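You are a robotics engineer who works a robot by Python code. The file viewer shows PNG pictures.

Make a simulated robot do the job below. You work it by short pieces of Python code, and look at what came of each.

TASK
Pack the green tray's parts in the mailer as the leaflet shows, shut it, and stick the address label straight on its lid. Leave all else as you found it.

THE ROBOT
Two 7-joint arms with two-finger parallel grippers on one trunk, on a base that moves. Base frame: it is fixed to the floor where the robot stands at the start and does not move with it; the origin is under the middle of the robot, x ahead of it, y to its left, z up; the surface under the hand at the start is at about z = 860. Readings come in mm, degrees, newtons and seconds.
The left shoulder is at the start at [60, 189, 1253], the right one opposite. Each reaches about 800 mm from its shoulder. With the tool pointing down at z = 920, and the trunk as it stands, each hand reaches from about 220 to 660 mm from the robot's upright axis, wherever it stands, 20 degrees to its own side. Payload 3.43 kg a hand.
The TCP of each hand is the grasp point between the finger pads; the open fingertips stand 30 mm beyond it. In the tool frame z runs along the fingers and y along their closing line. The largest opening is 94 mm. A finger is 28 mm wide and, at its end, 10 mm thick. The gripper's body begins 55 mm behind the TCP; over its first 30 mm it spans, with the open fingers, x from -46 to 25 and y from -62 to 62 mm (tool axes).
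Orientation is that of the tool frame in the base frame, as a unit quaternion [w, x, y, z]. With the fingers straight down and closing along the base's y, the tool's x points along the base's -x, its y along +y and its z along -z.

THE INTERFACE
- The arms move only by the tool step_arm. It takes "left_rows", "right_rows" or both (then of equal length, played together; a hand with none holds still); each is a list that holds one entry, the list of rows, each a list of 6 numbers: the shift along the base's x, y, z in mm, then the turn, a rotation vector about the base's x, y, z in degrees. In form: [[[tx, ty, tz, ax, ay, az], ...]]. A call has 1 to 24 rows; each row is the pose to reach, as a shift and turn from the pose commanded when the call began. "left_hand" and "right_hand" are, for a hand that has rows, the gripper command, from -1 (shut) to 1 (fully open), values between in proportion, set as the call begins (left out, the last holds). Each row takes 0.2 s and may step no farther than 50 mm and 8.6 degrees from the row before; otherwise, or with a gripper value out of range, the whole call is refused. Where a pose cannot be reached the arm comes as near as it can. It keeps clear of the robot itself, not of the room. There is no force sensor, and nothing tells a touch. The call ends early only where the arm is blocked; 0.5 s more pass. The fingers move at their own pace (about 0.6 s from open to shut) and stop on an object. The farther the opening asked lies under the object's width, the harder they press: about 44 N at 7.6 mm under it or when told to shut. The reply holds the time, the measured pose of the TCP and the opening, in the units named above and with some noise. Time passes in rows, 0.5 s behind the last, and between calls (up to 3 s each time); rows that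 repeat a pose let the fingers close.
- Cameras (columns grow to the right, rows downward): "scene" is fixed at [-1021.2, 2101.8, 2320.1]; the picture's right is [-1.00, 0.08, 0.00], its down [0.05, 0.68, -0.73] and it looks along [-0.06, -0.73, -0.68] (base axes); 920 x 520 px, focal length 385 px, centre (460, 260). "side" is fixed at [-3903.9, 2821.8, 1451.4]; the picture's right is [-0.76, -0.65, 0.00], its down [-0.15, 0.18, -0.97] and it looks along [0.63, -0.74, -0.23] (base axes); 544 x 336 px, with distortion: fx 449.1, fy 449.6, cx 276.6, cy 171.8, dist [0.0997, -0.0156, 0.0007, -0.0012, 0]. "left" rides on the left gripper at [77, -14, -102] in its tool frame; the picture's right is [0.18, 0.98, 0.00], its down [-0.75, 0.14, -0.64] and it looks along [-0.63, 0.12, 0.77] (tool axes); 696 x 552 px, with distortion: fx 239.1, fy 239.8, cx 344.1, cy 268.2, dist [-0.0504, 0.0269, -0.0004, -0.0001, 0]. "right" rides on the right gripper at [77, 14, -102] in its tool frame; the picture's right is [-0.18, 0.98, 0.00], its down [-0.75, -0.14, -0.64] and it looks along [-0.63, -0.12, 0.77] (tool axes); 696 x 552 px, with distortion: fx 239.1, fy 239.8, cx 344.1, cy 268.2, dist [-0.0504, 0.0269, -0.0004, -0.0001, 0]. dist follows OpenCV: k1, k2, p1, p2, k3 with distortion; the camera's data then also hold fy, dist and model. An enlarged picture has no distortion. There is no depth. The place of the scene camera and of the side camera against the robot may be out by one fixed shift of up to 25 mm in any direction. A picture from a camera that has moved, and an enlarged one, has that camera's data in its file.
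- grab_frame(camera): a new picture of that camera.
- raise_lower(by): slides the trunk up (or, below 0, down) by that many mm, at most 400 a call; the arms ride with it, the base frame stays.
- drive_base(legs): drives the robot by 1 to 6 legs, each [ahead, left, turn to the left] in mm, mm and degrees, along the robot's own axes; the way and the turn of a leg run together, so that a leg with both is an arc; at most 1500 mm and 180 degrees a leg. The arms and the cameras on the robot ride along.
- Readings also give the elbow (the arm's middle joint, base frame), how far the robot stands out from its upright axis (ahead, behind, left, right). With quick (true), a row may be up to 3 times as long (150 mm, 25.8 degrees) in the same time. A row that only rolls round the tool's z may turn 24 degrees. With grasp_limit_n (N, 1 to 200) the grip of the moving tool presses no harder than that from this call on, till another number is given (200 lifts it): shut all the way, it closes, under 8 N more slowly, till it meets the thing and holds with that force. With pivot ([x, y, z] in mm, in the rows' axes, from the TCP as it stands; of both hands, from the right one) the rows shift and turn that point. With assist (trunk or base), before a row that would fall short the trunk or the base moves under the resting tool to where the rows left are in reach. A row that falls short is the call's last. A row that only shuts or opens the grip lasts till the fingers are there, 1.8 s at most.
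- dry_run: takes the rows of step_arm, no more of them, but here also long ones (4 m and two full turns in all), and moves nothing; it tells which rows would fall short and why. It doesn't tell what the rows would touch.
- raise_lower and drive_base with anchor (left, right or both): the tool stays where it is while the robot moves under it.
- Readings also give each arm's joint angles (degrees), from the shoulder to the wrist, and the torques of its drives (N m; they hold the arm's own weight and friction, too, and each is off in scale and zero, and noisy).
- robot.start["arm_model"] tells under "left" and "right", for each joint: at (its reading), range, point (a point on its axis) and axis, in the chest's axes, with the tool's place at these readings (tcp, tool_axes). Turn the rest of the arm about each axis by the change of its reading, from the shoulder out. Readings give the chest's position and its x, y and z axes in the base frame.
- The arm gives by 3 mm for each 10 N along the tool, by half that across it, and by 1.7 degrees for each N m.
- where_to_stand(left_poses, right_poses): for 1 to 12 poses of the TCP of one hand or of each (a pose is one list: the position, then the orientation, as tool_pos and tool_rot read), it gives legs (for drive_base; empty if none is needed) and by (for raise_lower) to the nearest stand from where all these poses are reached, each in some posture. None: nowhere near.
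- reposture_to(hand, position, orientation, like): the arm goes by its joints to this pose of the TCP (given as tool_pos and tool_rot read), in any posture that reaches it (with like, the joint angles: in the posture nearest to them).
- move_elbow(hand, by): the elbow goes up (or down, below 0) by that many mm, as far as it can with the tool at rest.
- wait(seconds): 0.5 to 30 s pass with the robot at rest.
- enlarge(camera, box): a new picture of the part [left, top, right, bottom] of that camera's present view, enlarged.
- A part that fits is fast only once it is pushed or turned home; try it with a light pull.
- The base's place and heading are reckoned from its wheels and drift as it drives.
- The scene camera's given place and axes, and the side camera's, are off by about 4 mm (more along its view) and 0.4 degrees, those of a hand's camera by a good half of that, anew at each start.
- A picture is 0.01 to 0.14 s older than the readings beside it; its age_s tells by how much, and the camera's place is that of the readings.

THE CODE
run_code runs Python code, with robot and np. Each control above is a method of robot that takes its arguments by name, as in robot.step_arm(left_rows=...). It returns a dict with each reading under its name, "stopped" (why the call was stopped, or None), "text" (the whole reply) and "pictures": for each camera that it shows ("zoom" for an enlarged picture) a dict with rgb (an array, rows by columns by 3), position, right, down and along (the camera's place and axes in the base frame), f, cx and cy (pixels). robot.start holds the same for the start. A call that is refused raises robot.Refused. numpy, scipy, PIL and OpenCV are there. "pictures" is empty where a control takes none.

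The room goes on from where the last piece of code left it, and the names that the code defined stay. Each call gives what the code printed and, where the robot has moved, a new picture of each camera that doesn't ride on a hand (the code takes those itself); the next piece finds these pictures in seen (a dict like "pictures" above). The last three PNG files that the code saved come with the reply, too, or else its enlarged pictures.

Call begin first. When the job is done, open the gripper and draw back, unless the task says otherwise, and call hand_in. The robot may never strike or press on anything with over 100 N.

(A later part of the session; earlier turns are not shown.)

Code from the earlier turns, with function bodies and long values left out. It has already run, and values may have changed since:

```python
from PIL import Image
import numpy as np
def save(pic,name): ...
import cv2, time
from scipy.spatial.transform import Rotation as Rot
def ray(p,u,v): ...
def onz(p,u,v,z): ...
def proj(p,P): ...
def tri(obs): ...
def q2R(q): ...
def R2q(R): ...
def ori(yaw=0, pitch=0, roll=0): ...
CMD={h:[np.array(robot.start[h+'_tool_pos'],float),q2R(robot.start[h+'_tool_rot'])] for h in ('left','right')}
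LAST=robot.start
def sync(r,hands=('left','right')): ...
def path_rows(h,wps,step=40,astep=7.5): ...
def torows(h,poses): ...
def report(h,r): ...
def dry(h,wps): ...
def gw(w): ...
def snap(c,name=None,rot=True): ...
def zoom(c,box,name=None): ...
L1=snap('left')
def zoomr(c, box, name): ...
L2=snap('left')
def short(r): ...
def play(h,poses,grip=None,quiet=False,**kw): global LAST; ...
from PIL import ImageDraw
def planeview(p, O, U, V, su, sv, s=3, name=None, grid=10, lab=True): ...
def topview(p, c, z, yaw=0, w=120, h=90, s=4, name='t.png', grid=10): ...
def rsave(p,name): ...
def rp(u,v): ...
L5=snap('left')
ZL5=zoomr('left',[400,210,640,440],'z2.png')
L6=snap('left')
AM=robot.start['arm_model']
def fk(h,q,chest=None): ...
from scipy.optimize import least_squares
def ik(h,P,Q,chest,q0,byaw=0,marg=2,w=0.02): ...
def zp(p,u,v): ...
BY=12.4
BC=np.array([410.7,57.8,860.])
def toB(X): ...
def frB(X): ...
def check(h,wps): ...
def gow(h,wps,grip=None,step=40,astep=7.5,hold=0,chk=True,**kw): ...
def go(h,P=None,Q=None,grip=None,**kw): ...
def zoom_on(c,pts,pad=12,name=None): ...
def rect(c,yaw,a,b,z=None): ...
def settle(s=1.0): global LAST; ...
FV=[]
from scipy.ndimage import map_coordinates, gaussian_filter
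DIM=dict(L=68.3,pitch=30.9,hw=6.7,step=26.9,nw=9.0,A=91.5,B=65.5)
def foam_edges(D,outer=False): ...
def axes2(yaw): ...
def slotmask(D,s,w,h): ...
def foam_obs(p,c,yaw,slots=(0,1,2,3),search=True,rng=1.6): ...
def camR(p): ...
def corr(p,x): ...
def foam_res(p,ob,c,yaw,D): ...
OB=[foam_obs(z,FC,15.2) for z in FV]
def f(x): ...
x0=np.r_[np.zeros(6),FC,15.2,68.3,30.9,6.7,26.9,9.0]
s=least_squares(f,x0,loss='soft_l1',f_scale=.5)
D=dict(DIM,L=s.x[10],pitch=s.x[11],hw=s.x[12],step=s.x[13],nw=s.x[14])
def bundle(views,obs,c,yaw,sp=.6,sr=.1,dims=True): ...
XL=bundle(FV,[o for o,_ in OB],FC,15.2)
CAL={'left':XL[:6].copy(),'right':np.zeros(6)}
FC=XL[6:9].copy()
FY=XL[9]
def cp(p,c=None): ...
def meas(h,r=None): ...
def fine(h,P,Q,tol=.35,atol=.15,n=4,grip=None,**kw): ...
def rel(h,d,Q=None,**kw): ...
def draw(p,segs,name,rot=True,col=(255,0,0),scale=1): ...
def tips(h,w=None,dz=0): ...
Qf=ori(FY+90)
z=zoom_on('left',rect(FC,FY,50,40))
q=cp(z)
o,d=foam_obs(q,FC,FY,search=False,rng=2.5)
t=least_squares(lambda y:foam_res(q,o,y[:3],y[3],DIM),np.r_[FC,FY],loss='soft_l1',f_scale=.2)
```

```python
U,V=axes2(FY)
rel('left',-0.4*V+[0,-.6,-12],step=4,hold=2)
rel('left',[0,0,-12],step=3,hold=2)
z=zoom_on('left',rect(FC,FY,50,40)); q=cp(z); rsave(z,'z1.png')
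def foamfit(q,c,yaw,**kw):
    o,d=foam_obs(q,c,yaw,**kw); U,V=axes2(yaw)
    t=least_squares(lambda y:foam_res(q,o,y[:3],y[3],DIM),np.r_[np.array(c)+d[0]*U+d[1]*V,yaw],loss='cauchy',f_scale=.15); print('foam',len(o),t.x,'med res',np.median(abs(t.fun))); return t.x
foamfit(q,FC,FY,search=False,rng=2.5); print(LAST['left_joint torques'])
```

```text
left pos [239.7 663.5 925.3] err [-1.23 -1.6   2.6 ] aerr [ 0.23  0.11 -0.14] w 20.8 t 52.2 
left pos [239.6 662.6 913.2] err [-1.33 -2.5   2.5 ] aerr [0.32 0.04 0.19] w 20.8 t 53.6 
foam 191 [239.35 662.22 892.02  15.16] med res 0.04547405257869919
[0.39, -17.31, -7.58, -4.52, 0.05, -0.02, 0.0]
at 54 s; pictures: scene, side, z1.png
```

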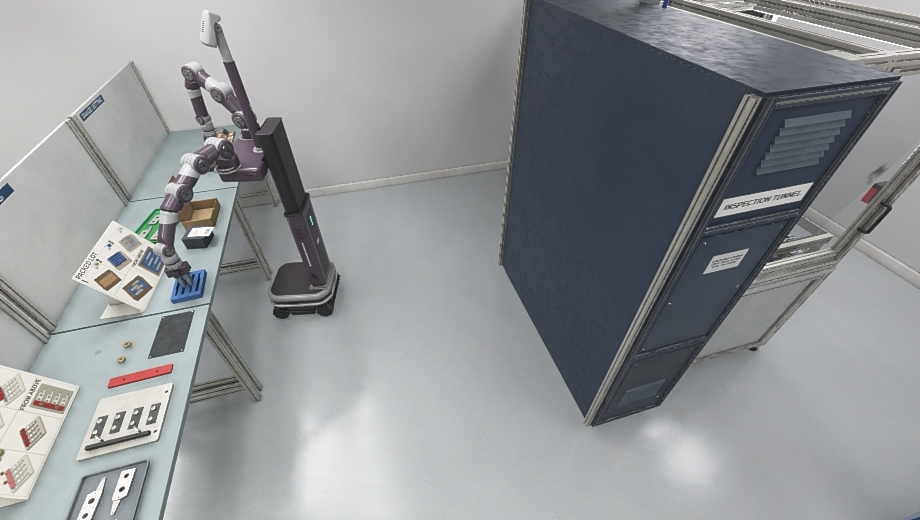

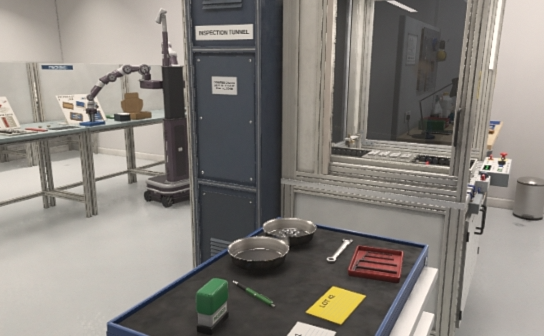

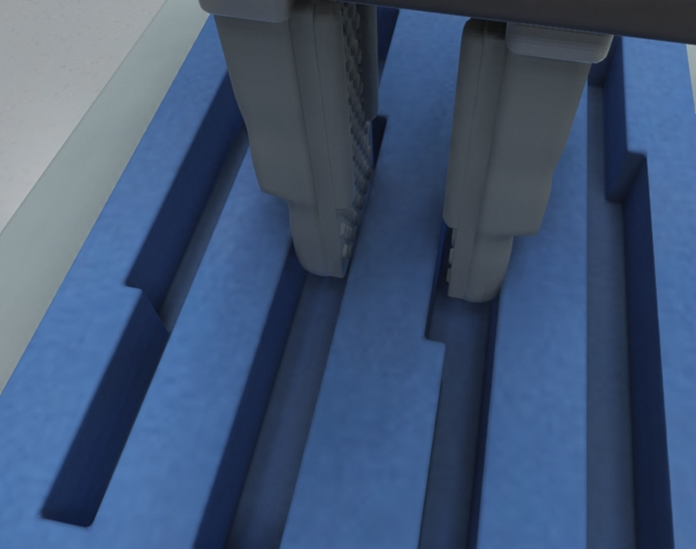

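```python
rel('left',[0,0,-4],step=2,hold=1)
rel('left',[0,0,0],grip=-1,hold=5,grasp_limit_n=20)
FGZ=meas('left')[0][2]
rel('left',[0,0,30],step=10,hold=2)
z=zoom_on('left',rect(FC+[0,0,30],FY,90,66)); q=cp(z); rsave(z,'z1.png')
x=foamfit(q,FC+[0,0,29],FY,search=False,rng=2.5); P,R=meas('left'); print(FGZ,R.inv().apply(x[:3]-P))
```

```text
left pos [240.4 663.1 909.2] err [-0.53 -2.    2.5 ] aerr [0.23 0.11 0.03] w 20.8 t 54.7 
left pos [240.4 662.6 909.3] err [-0.53 -2.5   2.6 ] aerr [0.14 0.18 0.03] w 16.8 t 56.2 
left pos [240.6 662.7 938.5] err [-0.33 -2.4   1.8 ] aerr [0.12 0.34 0.03] w 16.8 t 57.3 
foam 208 [240.59 662.28 921.64  15.02] med res 0.04061822415285832
909.3 [ 0.47 -0.02 16.86]
at 57 s; pictures: scene, side, z1.png
```

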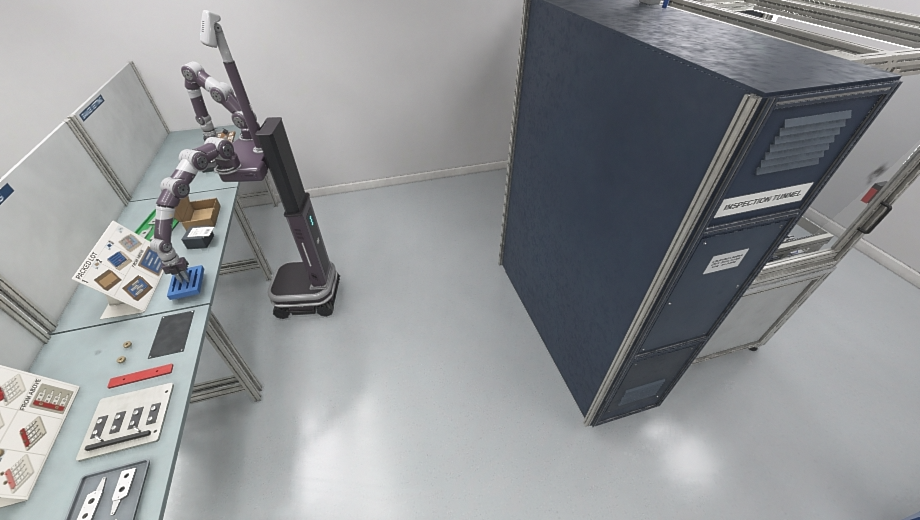

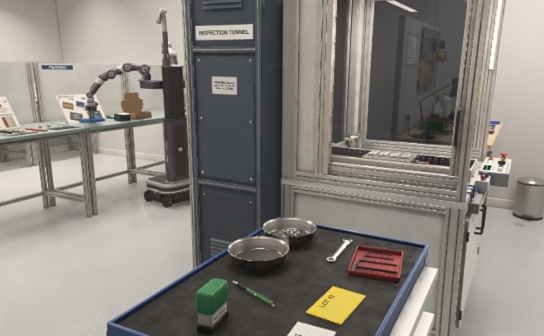

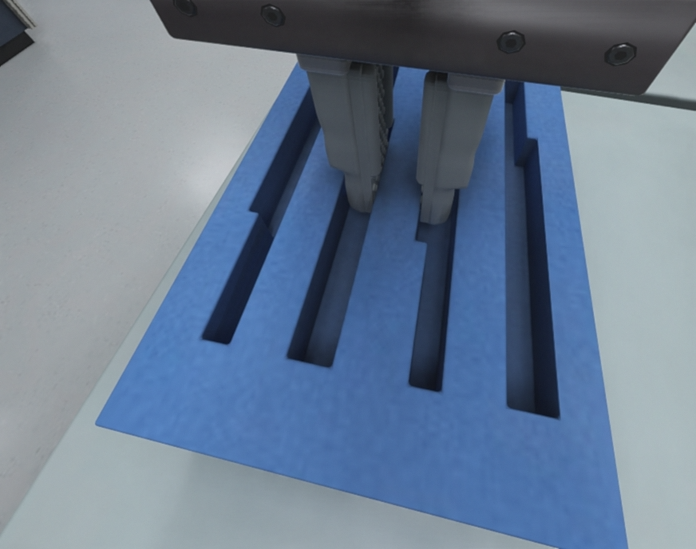

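```python
go('left',(240,640,1040),Qf,step=25)
go('right',(380,30,1070),ori(12,0)); settle()
BV=[zoom_on('right',rect(BC+[0,0,65],BY,120,85))]
topview(BV[0],BC,925,BY,w=130,h=100,s=4,name='t.png')
topview(cp(ZL5,'left'),BC,925,BY,w=130,h=100,s=4,name='t2.png')
```

```text
left pos [ 240.2  637.9 1041.9] err [ 0.2 -2.1  1.9] aerr [ 0.16  0.02 -0.16] w 16.8 t 58.9 
right pos [ 377.7   30.5 1070.3] err [-2.3  0.5  0.3] aerr [-0.24  0.09 -0.18] w 94.0 t 61.1
at 62 s; pictures: scene, side, t.png, t2.png
```

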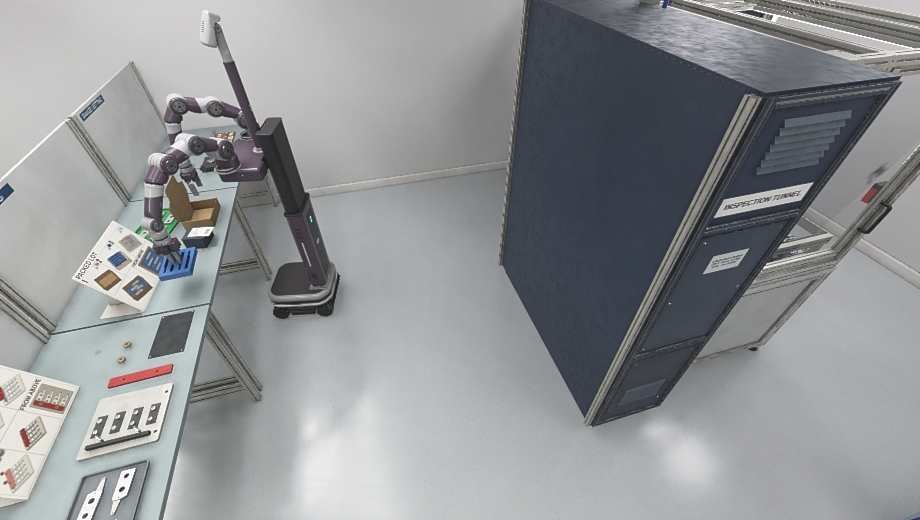

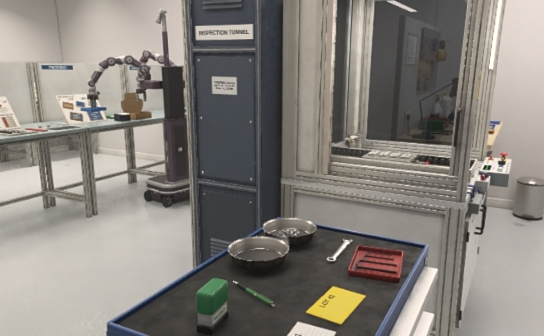

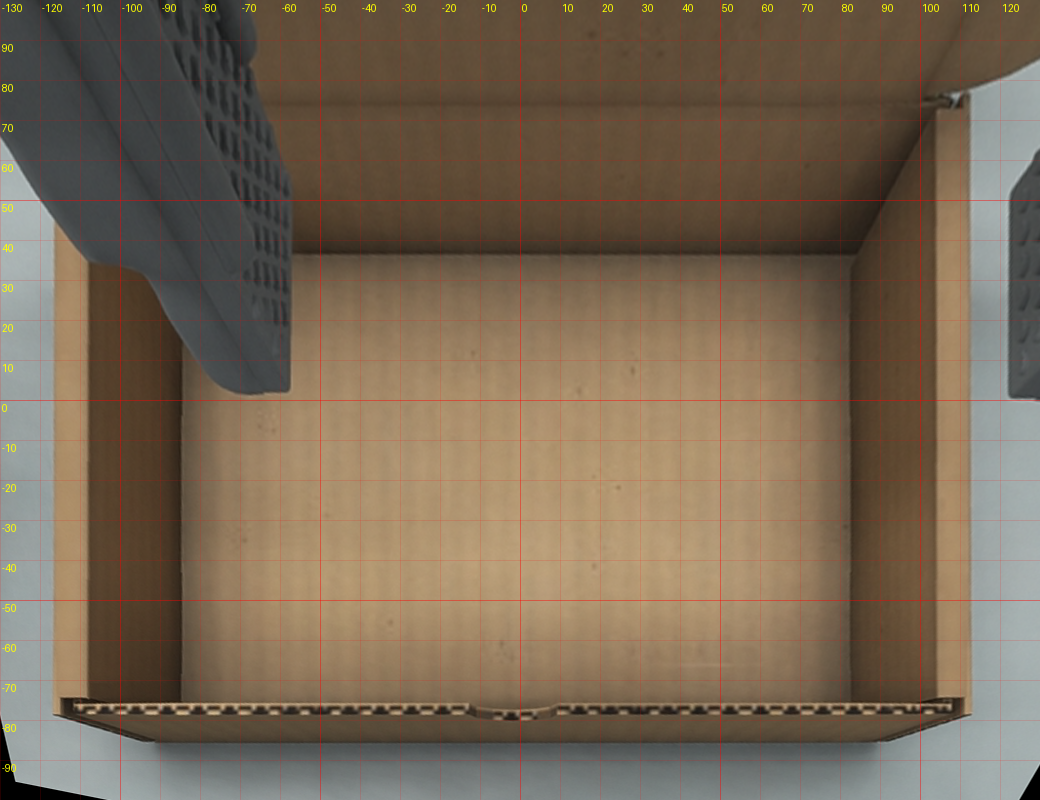

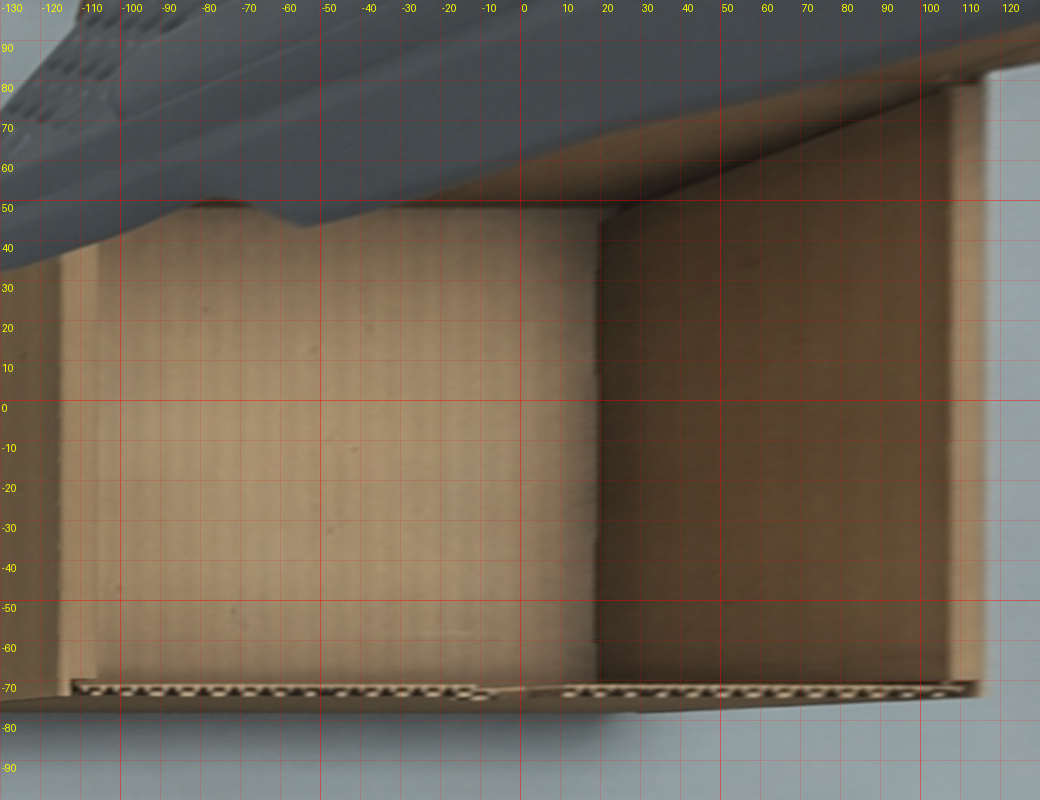

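```python
go('right',(400,-230,1090),ori(95,12))
Qb=ori(BY+90)
gow('left',[((270,400,1040),Qb),(frB((-25,0,180)),Qb),(frB((-10,0,150)),Qb),(frB((1,0,128)),Qb)],step=25,hold=3)
settle(.5)
z=zoom_on('left',rect(BC+[0,0,65],BY,125,90),name='z1.png')
z2=zoom_on('right',np.vstack([rect(BC+[0,0,140],BY,125,90),rect(BC,BY,125,90)]),name='z2.png')
topview(cp(z),BC,925,BY,w=130,h=100,s=4,name='t.png')
```

```text
right pos [ 397.4 -228.4 1090.9] err [-2.6  1.6  0.9] aerr [0.02 0.11 0.15] w 94.0 t 65.3 
left pos [409.1  56.3 990.3] err [-2.58 -1.71  2.3 ] aerr [ 0.16  0.02 -0.22] w 16.8 t 72.7
at 73 s; pictures: scene, side, z1.png, z2.png, t.png
```

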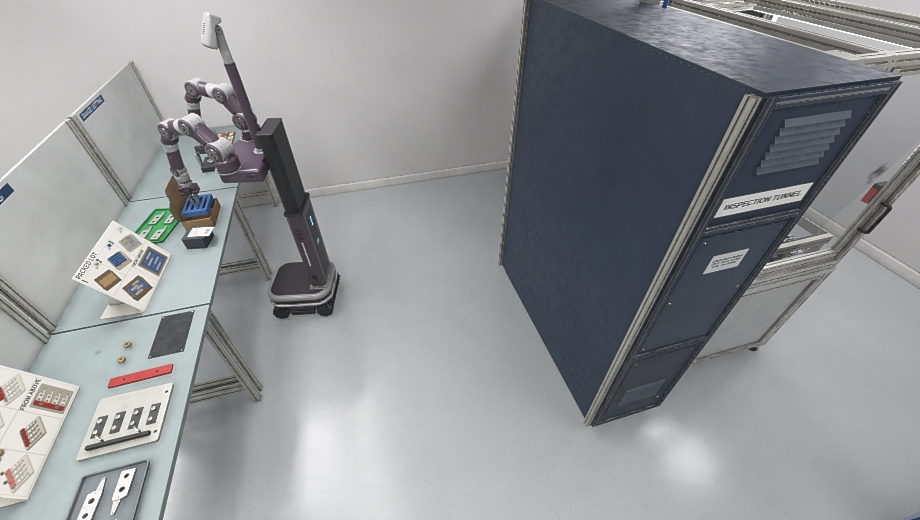

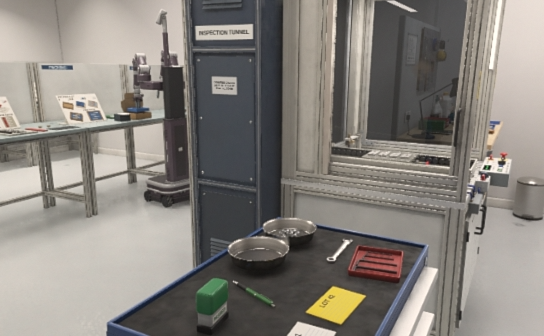

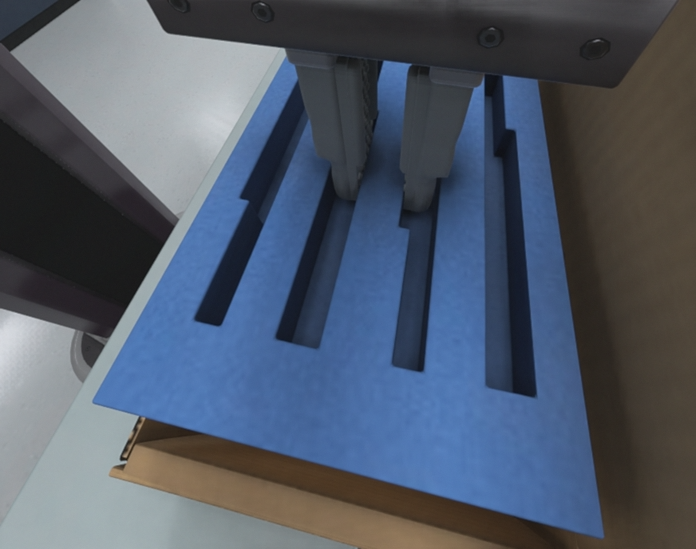

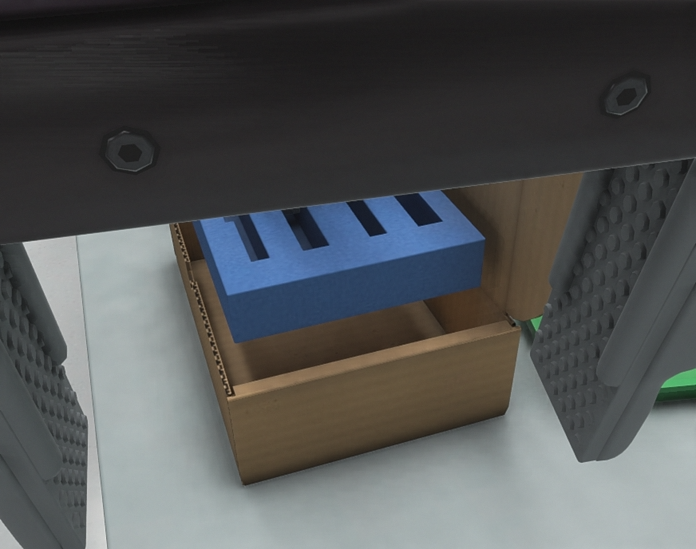

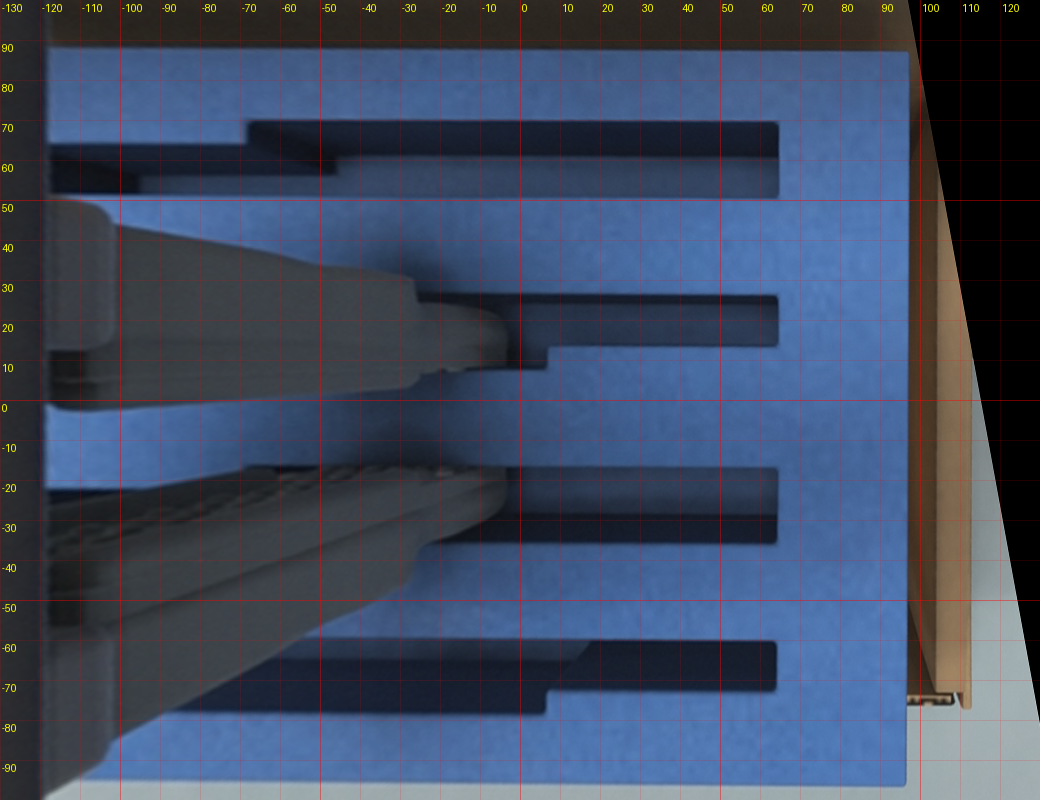

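```python
rel('left',Rot.from_euler('z',BY,degrees=True).apply([3.4,3,0]),hold=2)
rel('left',[0,0,-40],step=10,hold=2)
z=zoom_on('left',rect(BC+[0,0,65],BY,125,90),name='z1.png')
print(toB(meas('left')[0]))
rel('left',[0,0,-30],step=8,hold=2)
for i in range(3):
    rel('left',[0,0,-3],step=2,hold=2); print(LAST['left_joint torques'])
z=zoom_on('left',rect(BC+[0,0,65],BY,125,90),name='z2.png')
```

```text
left pos [414.1  60.3 989.5] err [-0.25 -1.37  1.5 ] aerr [ 0.16  0.02 -0.22] w 16.8 t 73.9 
left pos [413.   60.2 950.7] err [-1.35 -1.47  2.7 ] aerr [ 0.16  0.02 -0.22] w 16.8 t 75.3 
[ 2.76  1.85 90.7 ]
left pos [413.7  61.1 918.8] err [-0.65 -0.57  0.8 ] aerr [ 0.16  0.02 -0.22] w 16.8 t 76.6 
left pos [414.2  59.7 917.6] err [-0.15 -1.97  2.6 ] aerr [ 0.16  0.02 -0.22] w 16.8 t 77.5 
[-0.06, -14.36, -5.99, -2.25, -0.09, 0.0, 0.06]
left pos [413.3  60.2 915.2] err [-1.05 -1.47  3.2 ] aerr [ 0.16  0.02 -0.22] w 16.8 t 78.4 
[-0.21, -14.16, -5.87, -2.36, 0.1, -0.01, -0.03]
left pos [412.8  59.7 911.2] err [-1.55 -1.97  2.2 ] aerr [ 0.3   0.2  -0.22] w 16.8 t 79.3 
[-0.03, -13.78, -6.0, -2.33, 0.12, -0.04, -0.05]
at 79 s; pictures: scene, side, z1.png, z2.png
```

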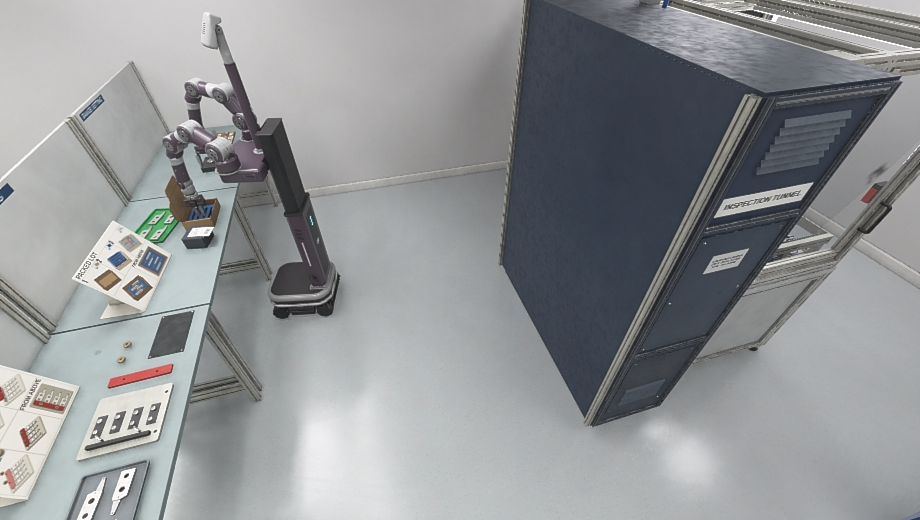

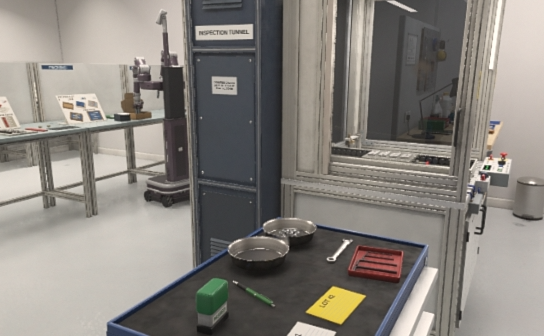

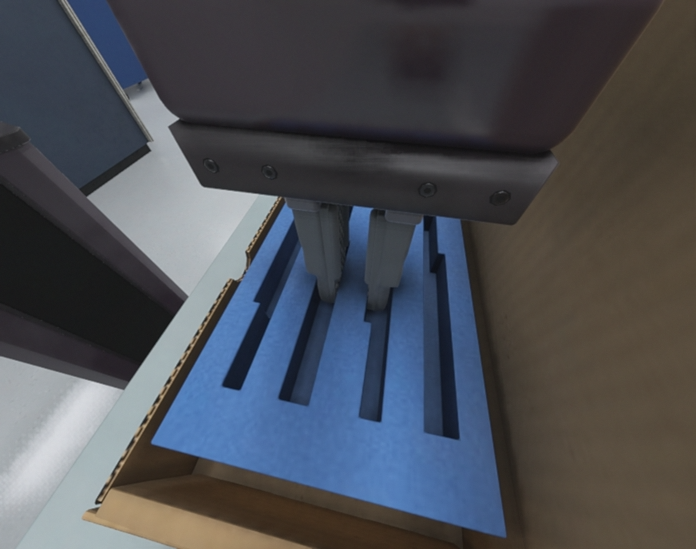

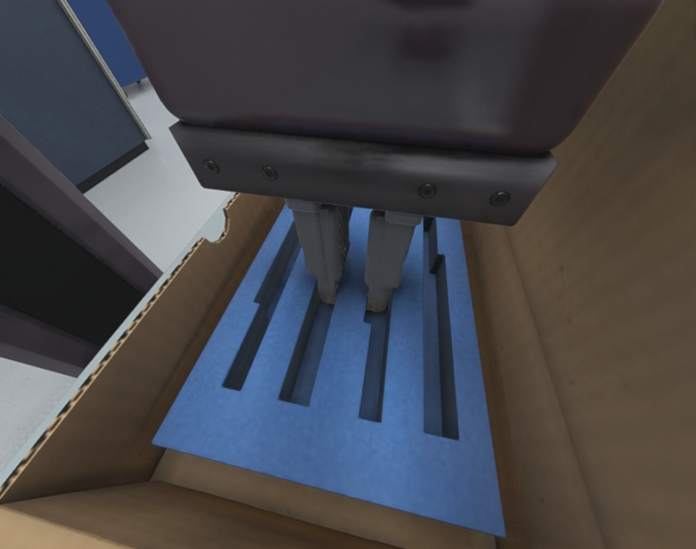

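```python
rel('left',[0,0,-2],step=2,hold=2); print(LAST['left_joint torques'])
rel('left',[0,0,0],grip=gw(20.8),hold=3)
rel('left',[0,0,24],step=4,hold=1)
rel('left',[0,0,80],step=20,hold=1); settle()
FC2=frB((2,1.5,35)); FY2=BY
z=zoom_on('left',rect(BC+[0,0,65],BY,125,90),name='z1.png'); x=foamfit(cp(z),FC2,FY2); print(toB(x[:3]))
```

```text
left pos [412.9  59.8 911.1] err [-1.45 -1.87  4.1 ] aerr [ 0.3   0.2  -0.22] w 16.8 t 80.0 
[0.4, -13.14, -4.94, -1.78, -0.03, -0.2, -0.02]
left pos [413.7  60.6 909. ] err [-0.65 -1.07  2.  ] aerr [ 0.3   0.2  -0.22] w 20.6 t 81.2 
left pos [413.5  60.3 934.1] err [-0.85 -1.37  3.1 ] aerr [ 0.3   0.2  -0.22] w 20.6 t 83.1 
left pos [ 413.4   58.8 1012.2] err [-0.95 -2.87  1.2 ] aerr [ 0.3   0.2  -0.22] w 20.6 t 84.7 
foam 289 [412.94  60.91 895.77  12.14] med res 0.053151252430975404
[ 2.86  2.55 35.77]
at 86 s; pictures: scene, side, z1.png
```

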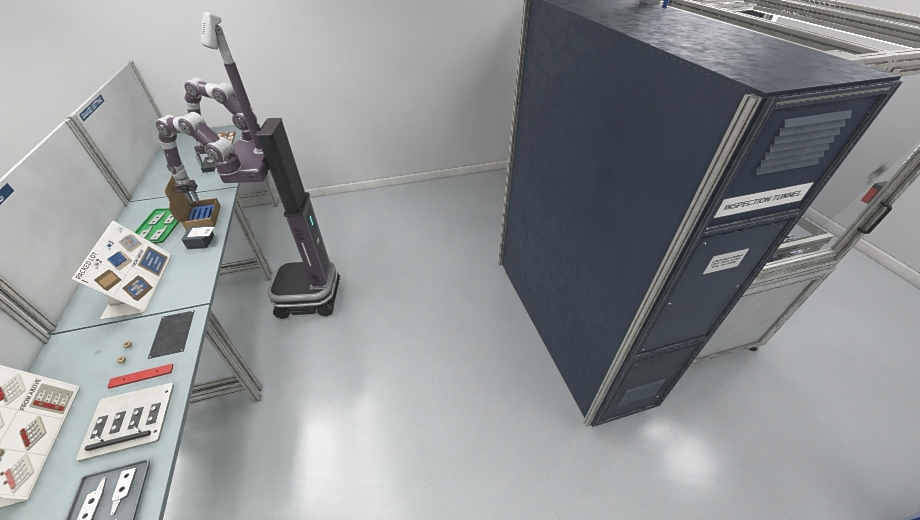

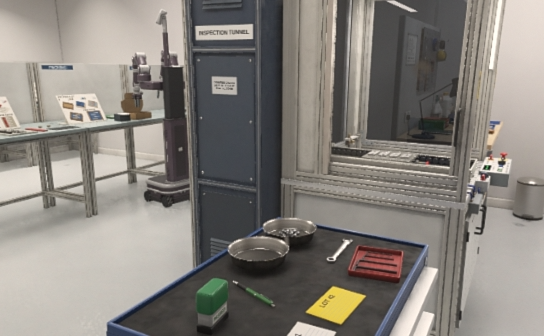

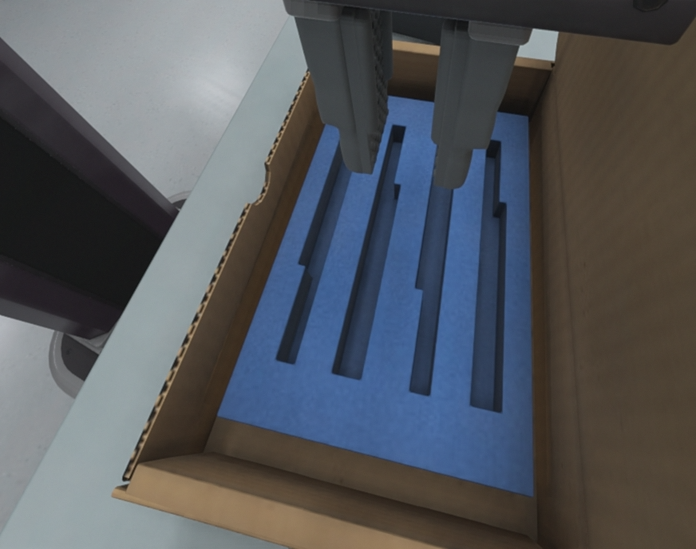

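```python
FC2=x[:3].copy(); FY2=x[3]
gow('left',[(frB((-30,20,200)),Qb),((300,320,1100),ori(60))])
def Rcols(x,y,z): return Rot.from_matrix(np.stack([x,y,z],1))
# part frame: columns t,u,n ; origin blunt end, mid width, mid thickness
RA=Rcols([1,0,0],[0,-1,0],[0,0,-1])   # left tool in part frame (camera on tongue side)
RB=Rcols([1,0,0],[0,0,1],[0,-1,0])    # right tool in part frame
PA=np.array([22,0,25.]); PB=np.array([62,35,0.])
def hand_poses(p,Rp,ref=(42,0,0)):
    O=np.array(p,float)-Rp.apply(ref); return (O+Rp.apply(PA),Rp*RA),(O+Rp.apply(PB),Rp*RB)
def partR(yaw,roll,pitch):
    base=Rcols([-1,0,0],[0,-1,0],[0,0,1])
    return Rot.from_euler('z',yaw,degrees=True)*Rot.from_euler('y',-pitch,degrees=True)*Rot.from_euler('x',-roll,degrees=True)*base
def margin(h,q):
    rg=np.array(AM[h]['range']); return np.min(np.minimum(q-rg[:,0],rg[:,1]-q))
np.set_printoptions(precision=0)
ch=(115,0,1340)
for p in [(380,20,1020)]:
  for roll in (40,50):
    for pitch in (0,15,25):
      for yaw in (0,12):
        a,b=hand_poses(p,partR(yaw,roll,pitch))
        qa,ea=ik('left',*a,ch,[0,10,40,110,60,40,-60]); qb,eb=ik('right',*b,ch,[0,10,40,110,60,40,-60])
        print(p,roll,pitch,yaw,qa,round(ea),qb,round(eb))
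for P in [(690,250,897),(690,100,897),(605,100,897),(605,100,1000),(690,100,980)]:
    q,e=ik('left',P,ori(90),ch,[0,50,30,50,0,45,90]); print(P,q,round(e,1),fk('left',q,ch)[2][[3,4,5]].round().tolist())
np.set_printoptions(precision=2)
```

```text
left pos [ 297.6  317.3 1102.5] err [-2.4 -2.7  2.5] aerr [ 0.17 -0.3   0.  ] w 20.6 t 88.5 
(380, 20, 1020) 40 0 0 [ -5.  14.  73.  94.  97.  40. -92.] 0 [  -8.   16.   78.   95.  106.   52. -102.] 0
(380, 20, 1020) 40 0 12 [ -6.   7.  81.  96. 112.  41. -96.] 0 [ -7.  23.  69.  94.  90.  50. -98.] 0
(380, 20, 1020) 40 15 0 [  -6.   -1.   90.   93.  116.   43. -116.] 0 [ -11.    4.   93.   92.  118.   53. -119.] 10
(380, 20, 1020) 40 15 12 [ -11.   -0.   89.  100.  136.   48. -121.] 0 [  -5.   15.   83.   90.  102.   53. -120.] 0
(380, 20, 1020) 40 25 0 [  -8.   -2.   93.   96.  130.   51. -134.] 0 [ -13.    3.   93.   94.  126.   53. -129.] 28
(380, 20, 1020) 40 25 12 [ -16.   -4.   93.  102.  149.   53. -133.] 8 [  -6.    8.   93.   87.  107.   53. -129.] 12
(380, 20, 1020) 50 0 0 [  2.  24.  70.  92.  93.  50. -98.] 0 [-17.   5.  81.  97. 110.  41. -95.] 0
(380, 20, 1020) 50 0 12 [   3.   18.   78.   94.  107.   52. -103.] 0 [-14.  13.  72.  96.  93.  40. -92.] 0
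(380, 20, 1020) 50 15 0 [   3.   11.   87.   89.  104.   53. -117.] 0 [ -22.   -0.   90.   99.  136.   48. -122.] 0
(380, 20, 1020) 50 15 12 [  -1.    3.   93.   92.  119.   53. -118.] 9 [ -15.   -1.   91.   93.  113.   43. -116.] 0
(380, 20, 1020) 50 25 0 [   1.    4.   93.   89.  111.   53. -127.] 13 [ -27.   -1.   93.  100.  148.   53. -134.] 10
(380, 20, 1020) 50 25 12 [  -4.   -1.   93.   96.  127.   53. -128.] 26 [ -15.    2.   93.   95.  127.   51. -137.] 0
(690, 250, 897) [ 7. 89. 16. 30.  0. 45. 83.] 0.0 [[475.0, 224.0, 1268.0], [560.0, 234.0, 1232.0], [690.0, 250.0, 1102.0]]
(690, 100, 897) [-10.  91.  14.  29.   0.  46. 100.] 0.0 [[473.0, 137.0, 1263.0], [559.0, 122.0, 1229.0], [690.0, 100.0, 1102.0]]
(605, 100, 897) [-12.  66.  40.  48.   0.  26. 101.] 0.0 [[457.0, 130.0, 1329.0], [525.0, 116.0, 1267.0], [605.0, 100.0, 1102.0]]
(605, 100, 1000) [-12.  46.  43.  61.   0.  30. 101.] 0.0 [[442.0, 133.0, 1421.0], [514.0, 118.0, 1364.0], [605.0, 100.0, 1205.0]]
(690, 100, 980) [-10.  70.  25.  39.   0.  46. 100.] 0.0 [[474.0, 137.0, 1348.0], [560.0, 122.0, 1313.0], [690.0, 100.0, 1185.0]]
at 89 s; pictures: scene, side
```

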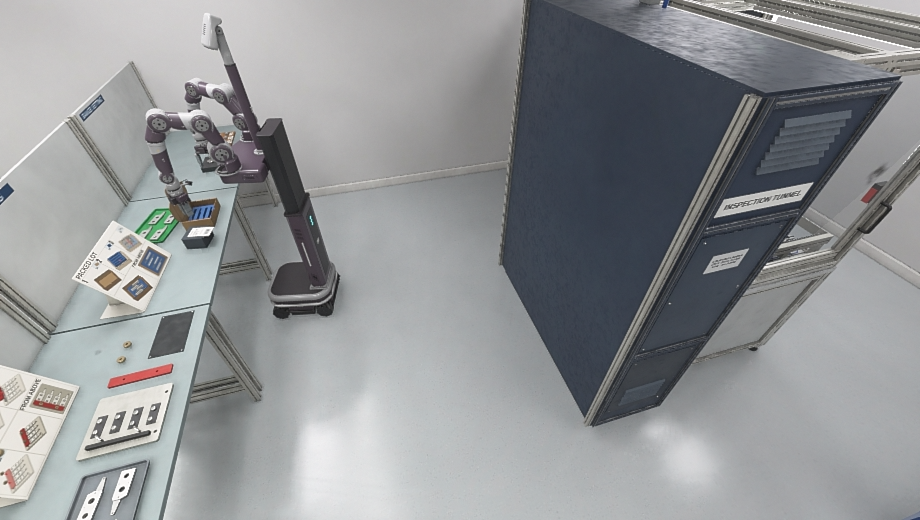

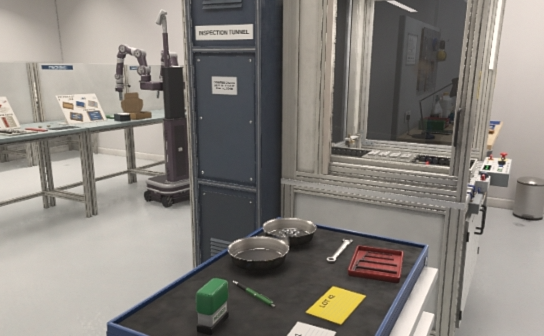

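```python
go('left',(280,330,1140),ori(60))
go('right',(340,-230,1140),ori(60,0))
r=robot.drive_base(legs=[[115,0,0]]); print(r['text']); LAST=r; settle(); sync(LAST)
```

```text
left pos [ 277.1  328.2 1141.3] err [-2.9 -1.8  1.3] aerr [ 0.17 -0.3   0.  ] w 20.6 t 89.5 
right pos [ 338.  -229.  1142.2] err [-2.   1.   2.2] aerr [-0.2  -0.11 -0.1 ] w 94.0 t 91.0 
time: 92.8
left_tool_pos: [396.5, 327.4, 1140.6]
left_tool_rot: [-0.001, -0.5, 0.866, 0.002]
left_gripper_width: 20.6
left_joint angles: [32.5, 2.2, 50.4, 112.5, -0.6, 14.8, 28.1]
left_joint torques: [0.79, -8.31, -5.9, -2.05, 0.08, 0.0, 0.0]
left_elbow: [305.9, 270.4, 1598.3]
right_tool_pos: [456.7, -229.5, 1140.6]
right_tool_rot: [-0.001, -0.498, 0.867, -0.001]
right_gripper_width: 94.0
right_joint angles: [8.3, 14.4, 35.9, 116.1, -0.5, 13.5, -67.8]
right_joint torques: [-0.37, -9.53, -6.52, -1.14, 0.11, 0.01, -0.08]
right_elbow: [356.0, -218.4, 1598.3]
trunk travel left (down, up): [-945.0, 45.0]
robot x, y, heading: [116.0, -3.1, -0.0]
stands out: [403.0, 237.0, 378.0, 315.0]
chest position: [119.5, 0.6, 1372.4]
chest axes: [[1.0, -0.0009, -0.0033], [0.0009, 1.0, -0.0003], [0.0033, 0.0003, 1.0]]
at 94 s; pictures: scene, side
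```

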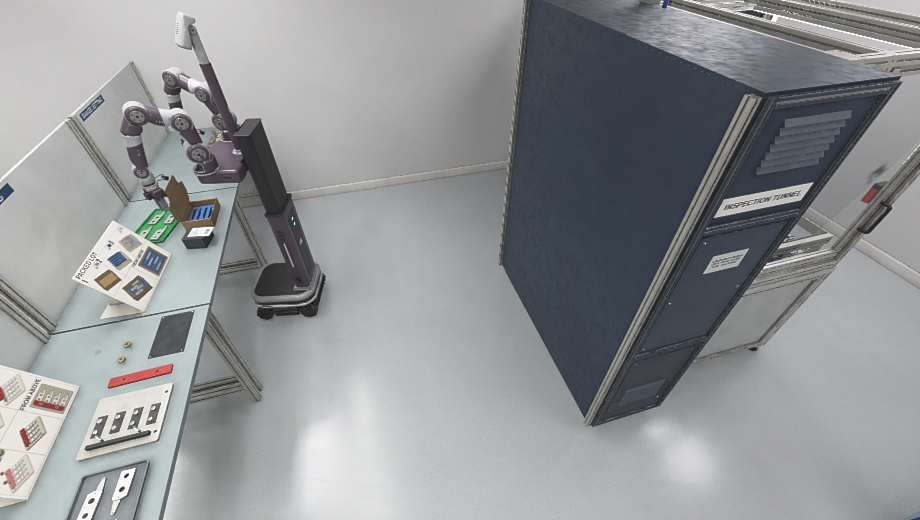

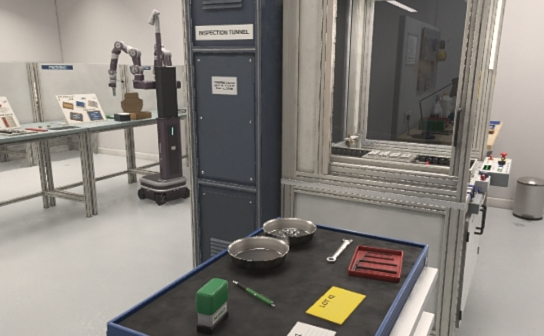

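```python
RV=[]
go('right',frB((-40,-130,220)),ori(80))
for P,Q in [((-25,0,150),ori(102)),((-25,-30,180),ori(80,15)),((-25,0,150),ori(55)),((-25,0,160),ori(12)),((-25,0,150),ori(-35)),((-25,0,150),ori(-78)),((-25,20,200),ori(-78,12))]:
    go('right',frB(P),Q); settle(1.2); RV.append(zoom_on('right',rect(FC2,FY2,92,66)))
ims=[topview(z,FC2,FC2[2],FY2,w=105,h=85,s=2,name=None) for z in RV]
ims.append(ims[0]*0)
Image.fromarray(np.vstack([np.hstack(ims[:4]),np.hstack(ims[4:8])])).save('t.png')
ROB=[foam_obs(z,FC2,FY2) for z in RV]; print([(len(o),np.round(d,1).tolist()) for o,d in ROB])
XR=bundle(RV,[o for o,_ in ROB],FC2,FY2,dims=False)
```

```text
right pos [ 399.4  -80.3 1080.4] err [-0.15 -2.54  0.4 ] aerr [-0.16  0.01  0.51] w 94.0 t 95.3 
right pos [ 385.5   52.  1010. ] err [-0.78 -0.43  0.  ] aerr [-0.47 -0.21  0.02] w 94.0 t 96.6 
right pos [ 393.    21.9 1039.3] err [ 0.27 -1.23 -0.7 ] aerr [ 0.23 -0.28  0.14] w 94.0 t 99.0 
right pos [ 386.6   51.4 1010. ] err [ 0.32 -1.03  0.  ] aerr [-0.31  0.1   0.18] w 94.0 t 101.5 
right pos [ 387.4   50.4 1021.5] err [ 1.12 -2.03  1.5 ] aerr [ 0.08  0.35 -0.07] w 94.0 t 104.4 
right pos [ 385.9   50.7 1010.7] err [-0.38 -1.73  0.7 ] aerr [-0.04  0.25  0.09] w 94.0 t 108.0 
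right pos [ 386.4   50.8 1010.2] err [ 0.12 -1.63  0.2 ] aerr [-0.27  0.22  0.18] w 94.0 t 111.0 
right pos [ 381.3   70.9 1061.3] err [-0.69 -1.07  1.3 ] aerr [0.32 0.1  0.32] w 94.0 t 113.4 
[(336, [3.2, 0.2]), (340, [4.4, -1.6]), (336, [3.6, -3.0]), (321, [0.0, -3.6]), (329, [-2.6, -2.0]), (317, [-2.2, -1.0]), (338, [-3.6, -0.6])]
[  1.     0.64   1.83  -0.24  -0.07  -0.07 412.69  60.17 893.7   12.35  67.77  30.59   6.78  26.82   9.23]
[0.43 1.15 1.19 0.05 0.15 0.15 0.28 0.28 1.64 0.2  5.   5.   5.   5.   5.  ]
[[ 0.4  -0.13 -0.76  0.01  0.02  0.06]
 [ 0.13 -0.43  0.53 -0.01  0.02  0.05]
 [ 0.25 -0.06  1.72 -0.03  0.05 -0.01]
 [-0.51  0.07 -0.11  0.01 -0.04 -0.03]
 [-0.67  0.31 -0.51 -0.04 -0.05 -0.05]
 [ 0.24 -0.11 -0.54  0.01 -0.03  0.02]
 [ 0.22  0.4  -0.2   0.01  0.01 -0.05]]
at 115 s; pictures: scene, side, t.png
```

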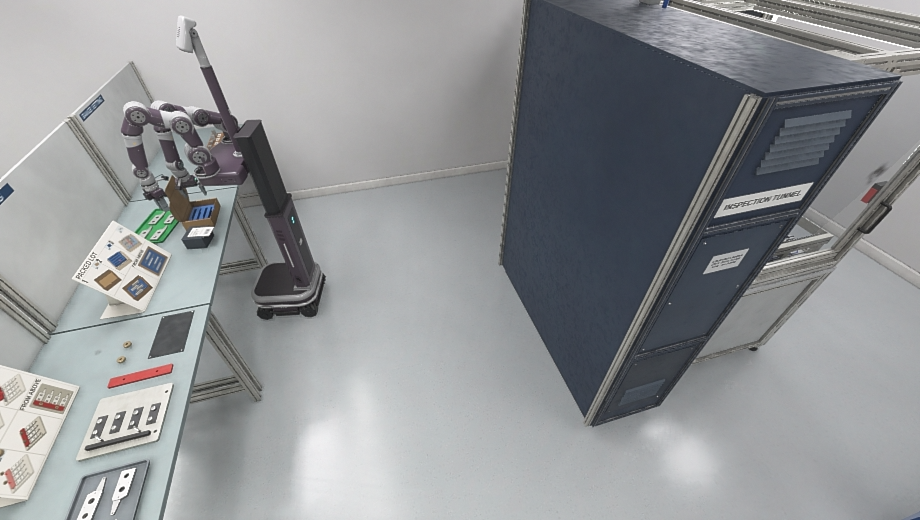

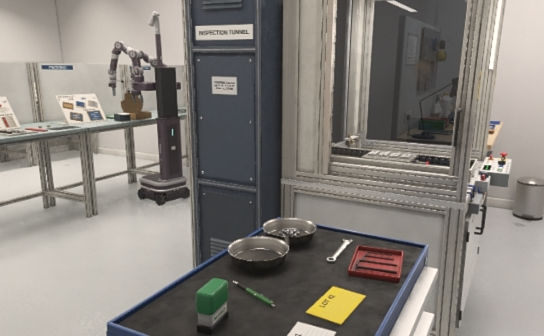

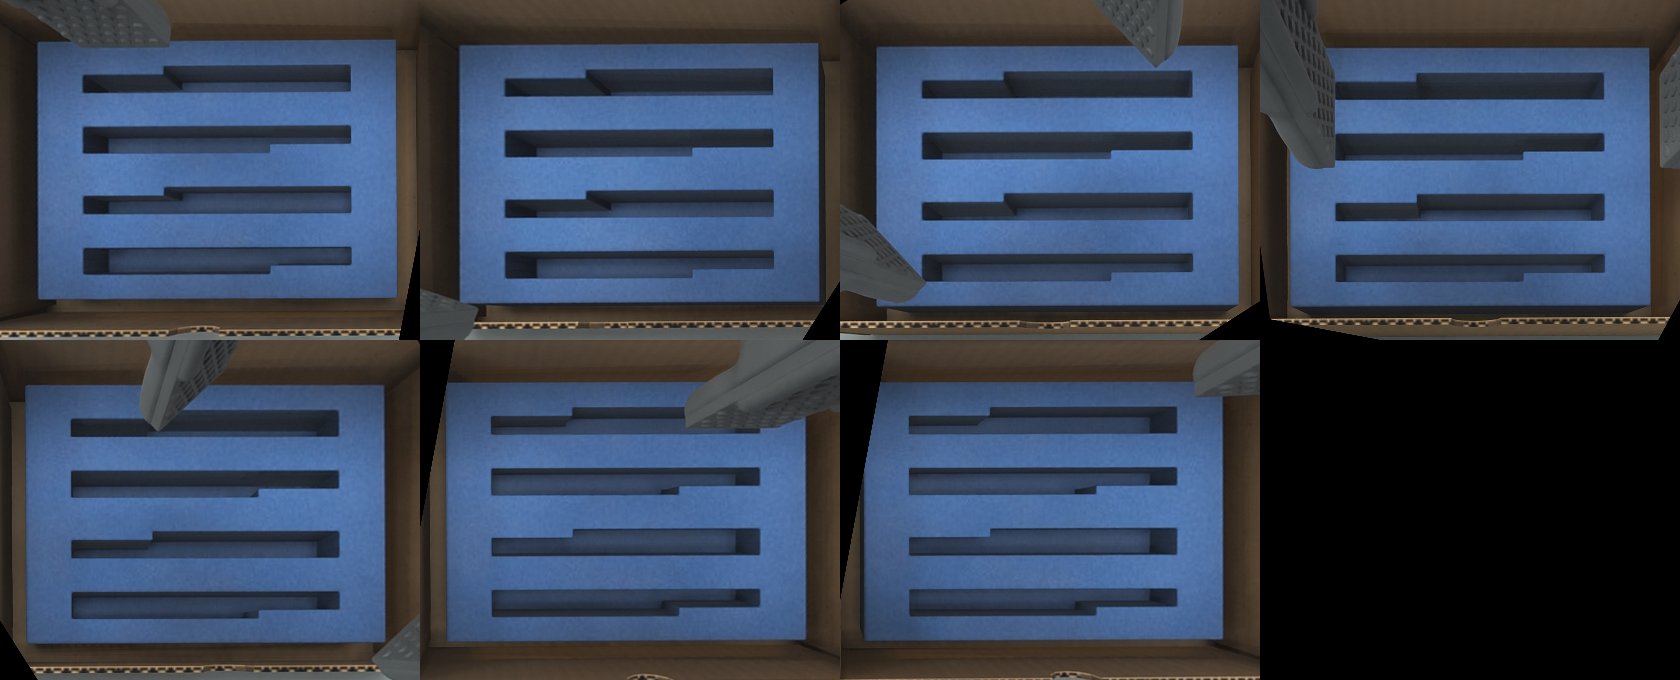

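```python
CAL['right']=XR[:6].copy(); FC2=XR[6:9].copy(); FY2=XR[9]
print('leaflet top right',tri([(cp(L1,'left'),*rp(541,295)),(cp(L2,'left'),*rp(626,189)),(cp(L6,'left'),*rp(80,264))]))
print('leaflet bottom right',tri([(cp(L2,'left'),*rp(539,402)),(cp(L5,'left'),*rp(313,381))]))
gow('right',[(frB((-50,-60,220)),ori(-20)),((370,-150,1080),ori(0,0,20))])
gow('left',[((450,300,1140),ori(90)),((590,260,1100),ori(90)),((640,255,1010),ori(90))],grip=gw(62)); settle()
T1=zoom_on('left',rect((647,205,876),0,85,75),name='z1.png')
topview(cp(T1),(647,205),876,0,w=90,h=80,s=6,name='t.png')
```

```text
leaflet top right (array([ 599.28,  420.06, 1126.09]), [0.6, 0.7, 0.1])
leaflet bottom right (array([450.94, 396.46, 867.84]), [0.4, 0.4])
Traceback (most recent call last):
  File "code35", line 5, in <module>
    gow('right',[(frB((-50,-60,220)),ori(-20)),((370,-150,1080),ori(0,0,20))])
    ~~~^^^^^^^^^^^^^^^^^^^^^^^^^^^^^^^^^^^^^^^^^^^^^^^^^^^^^^^^^^^^^^^^^^^^^^^
  File "code20", line 8, in gow
    if chk: check(h,wps)
            ~~~~~^^^^^^^
  File "code20", line 6, in check
    if 'every row is in reach' not in r['text']: raise RuntimeError(r['text'])
                                                 ^^^^^^^^^^^^^^^^^^^^^^^^^^^^^
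RuntimeError: right hand would fall short: row 2 (row 2: the arm would meet the robot's body; short by 117.0 mm and 25.0 degrees; the last pose is in reach with the trunk moved by 50.0 mm; with assist the robot looks for a place from which the rows are in reach)
at 115 s; pictures: scene, side
```

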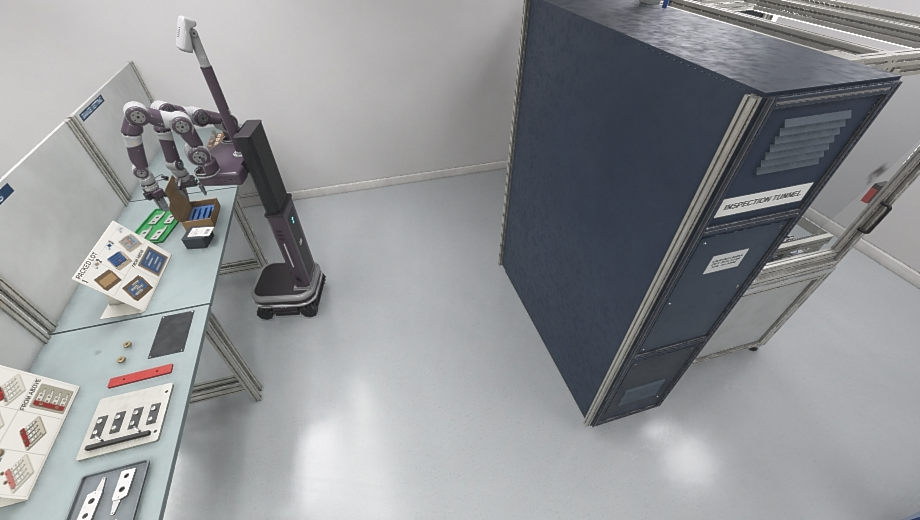

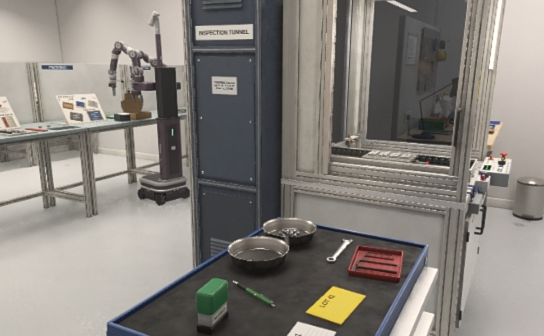

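```python
def dtxt(h,wps):
    ps=path_rows(h,wps,step=400,astep=80); return robot.dry_run(**{h+'_rows':[torows(h,ps)]})['text'][:230]
for pb in [(-10,-30,135),(-25,-30,135),(-10,-50,135)]:
    Rp=partR(BY,45,0); a,b=hand_poses(frB(pb),Rp); u=Rp.apply([0,1,0])
    print(pb,a[0],b[0]); print(' L',dtxt('left',[(frB((-10,150,200)),ori(BY)),a]))
    print(' R',dtxt('right',[(frB((-10,-60,180)),ori(BY)),(b[0]+u*50,b[1]),b]))
print(LAST['chest position'])
```

```text
(-10, -30, 135) [ 423.11   47.91 1012.68] [ 393.16   -2.11 1019.75]
 L left hand would fall short: row 1, 2 (row 1: the arm would meet the robot's body; short by 18.0 mm and 6.0 degrees; the last pose is in reach with the trunk moved by -550.0 mm; with assist the robot looks for a place from which th
 R every row is in reach
(-25, -30, 135) [ 408.46   44.69 1012.68] [ 378.51   -5.33 1019.75]
 L left hand would fall short: row 1, 2 (row 1: the arm would meet the robot's body; short by 18.0 mm and 6.0 degrees; the last pose is in reach with the trunk moved by -550.0 mm; with assist the robot looks for a place from which th
 R every row is in reach
(-10, -50, 135) [ 427.41   28.38 1012.68] [ 397.45  -21.65 1019.75]
 L left hand would fall short: row 1, 2 (row 1: the arm would meet the robot's body; short by 18.0 mm and 6.0 degrees; the last pose is in reach with the trunk moved by -550.0 mm; with assist the robot looks for a place from which th
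 R every row is in reach
[116.0, 2.3, 1360.0]
at 115 s; pictures: scene, side
```

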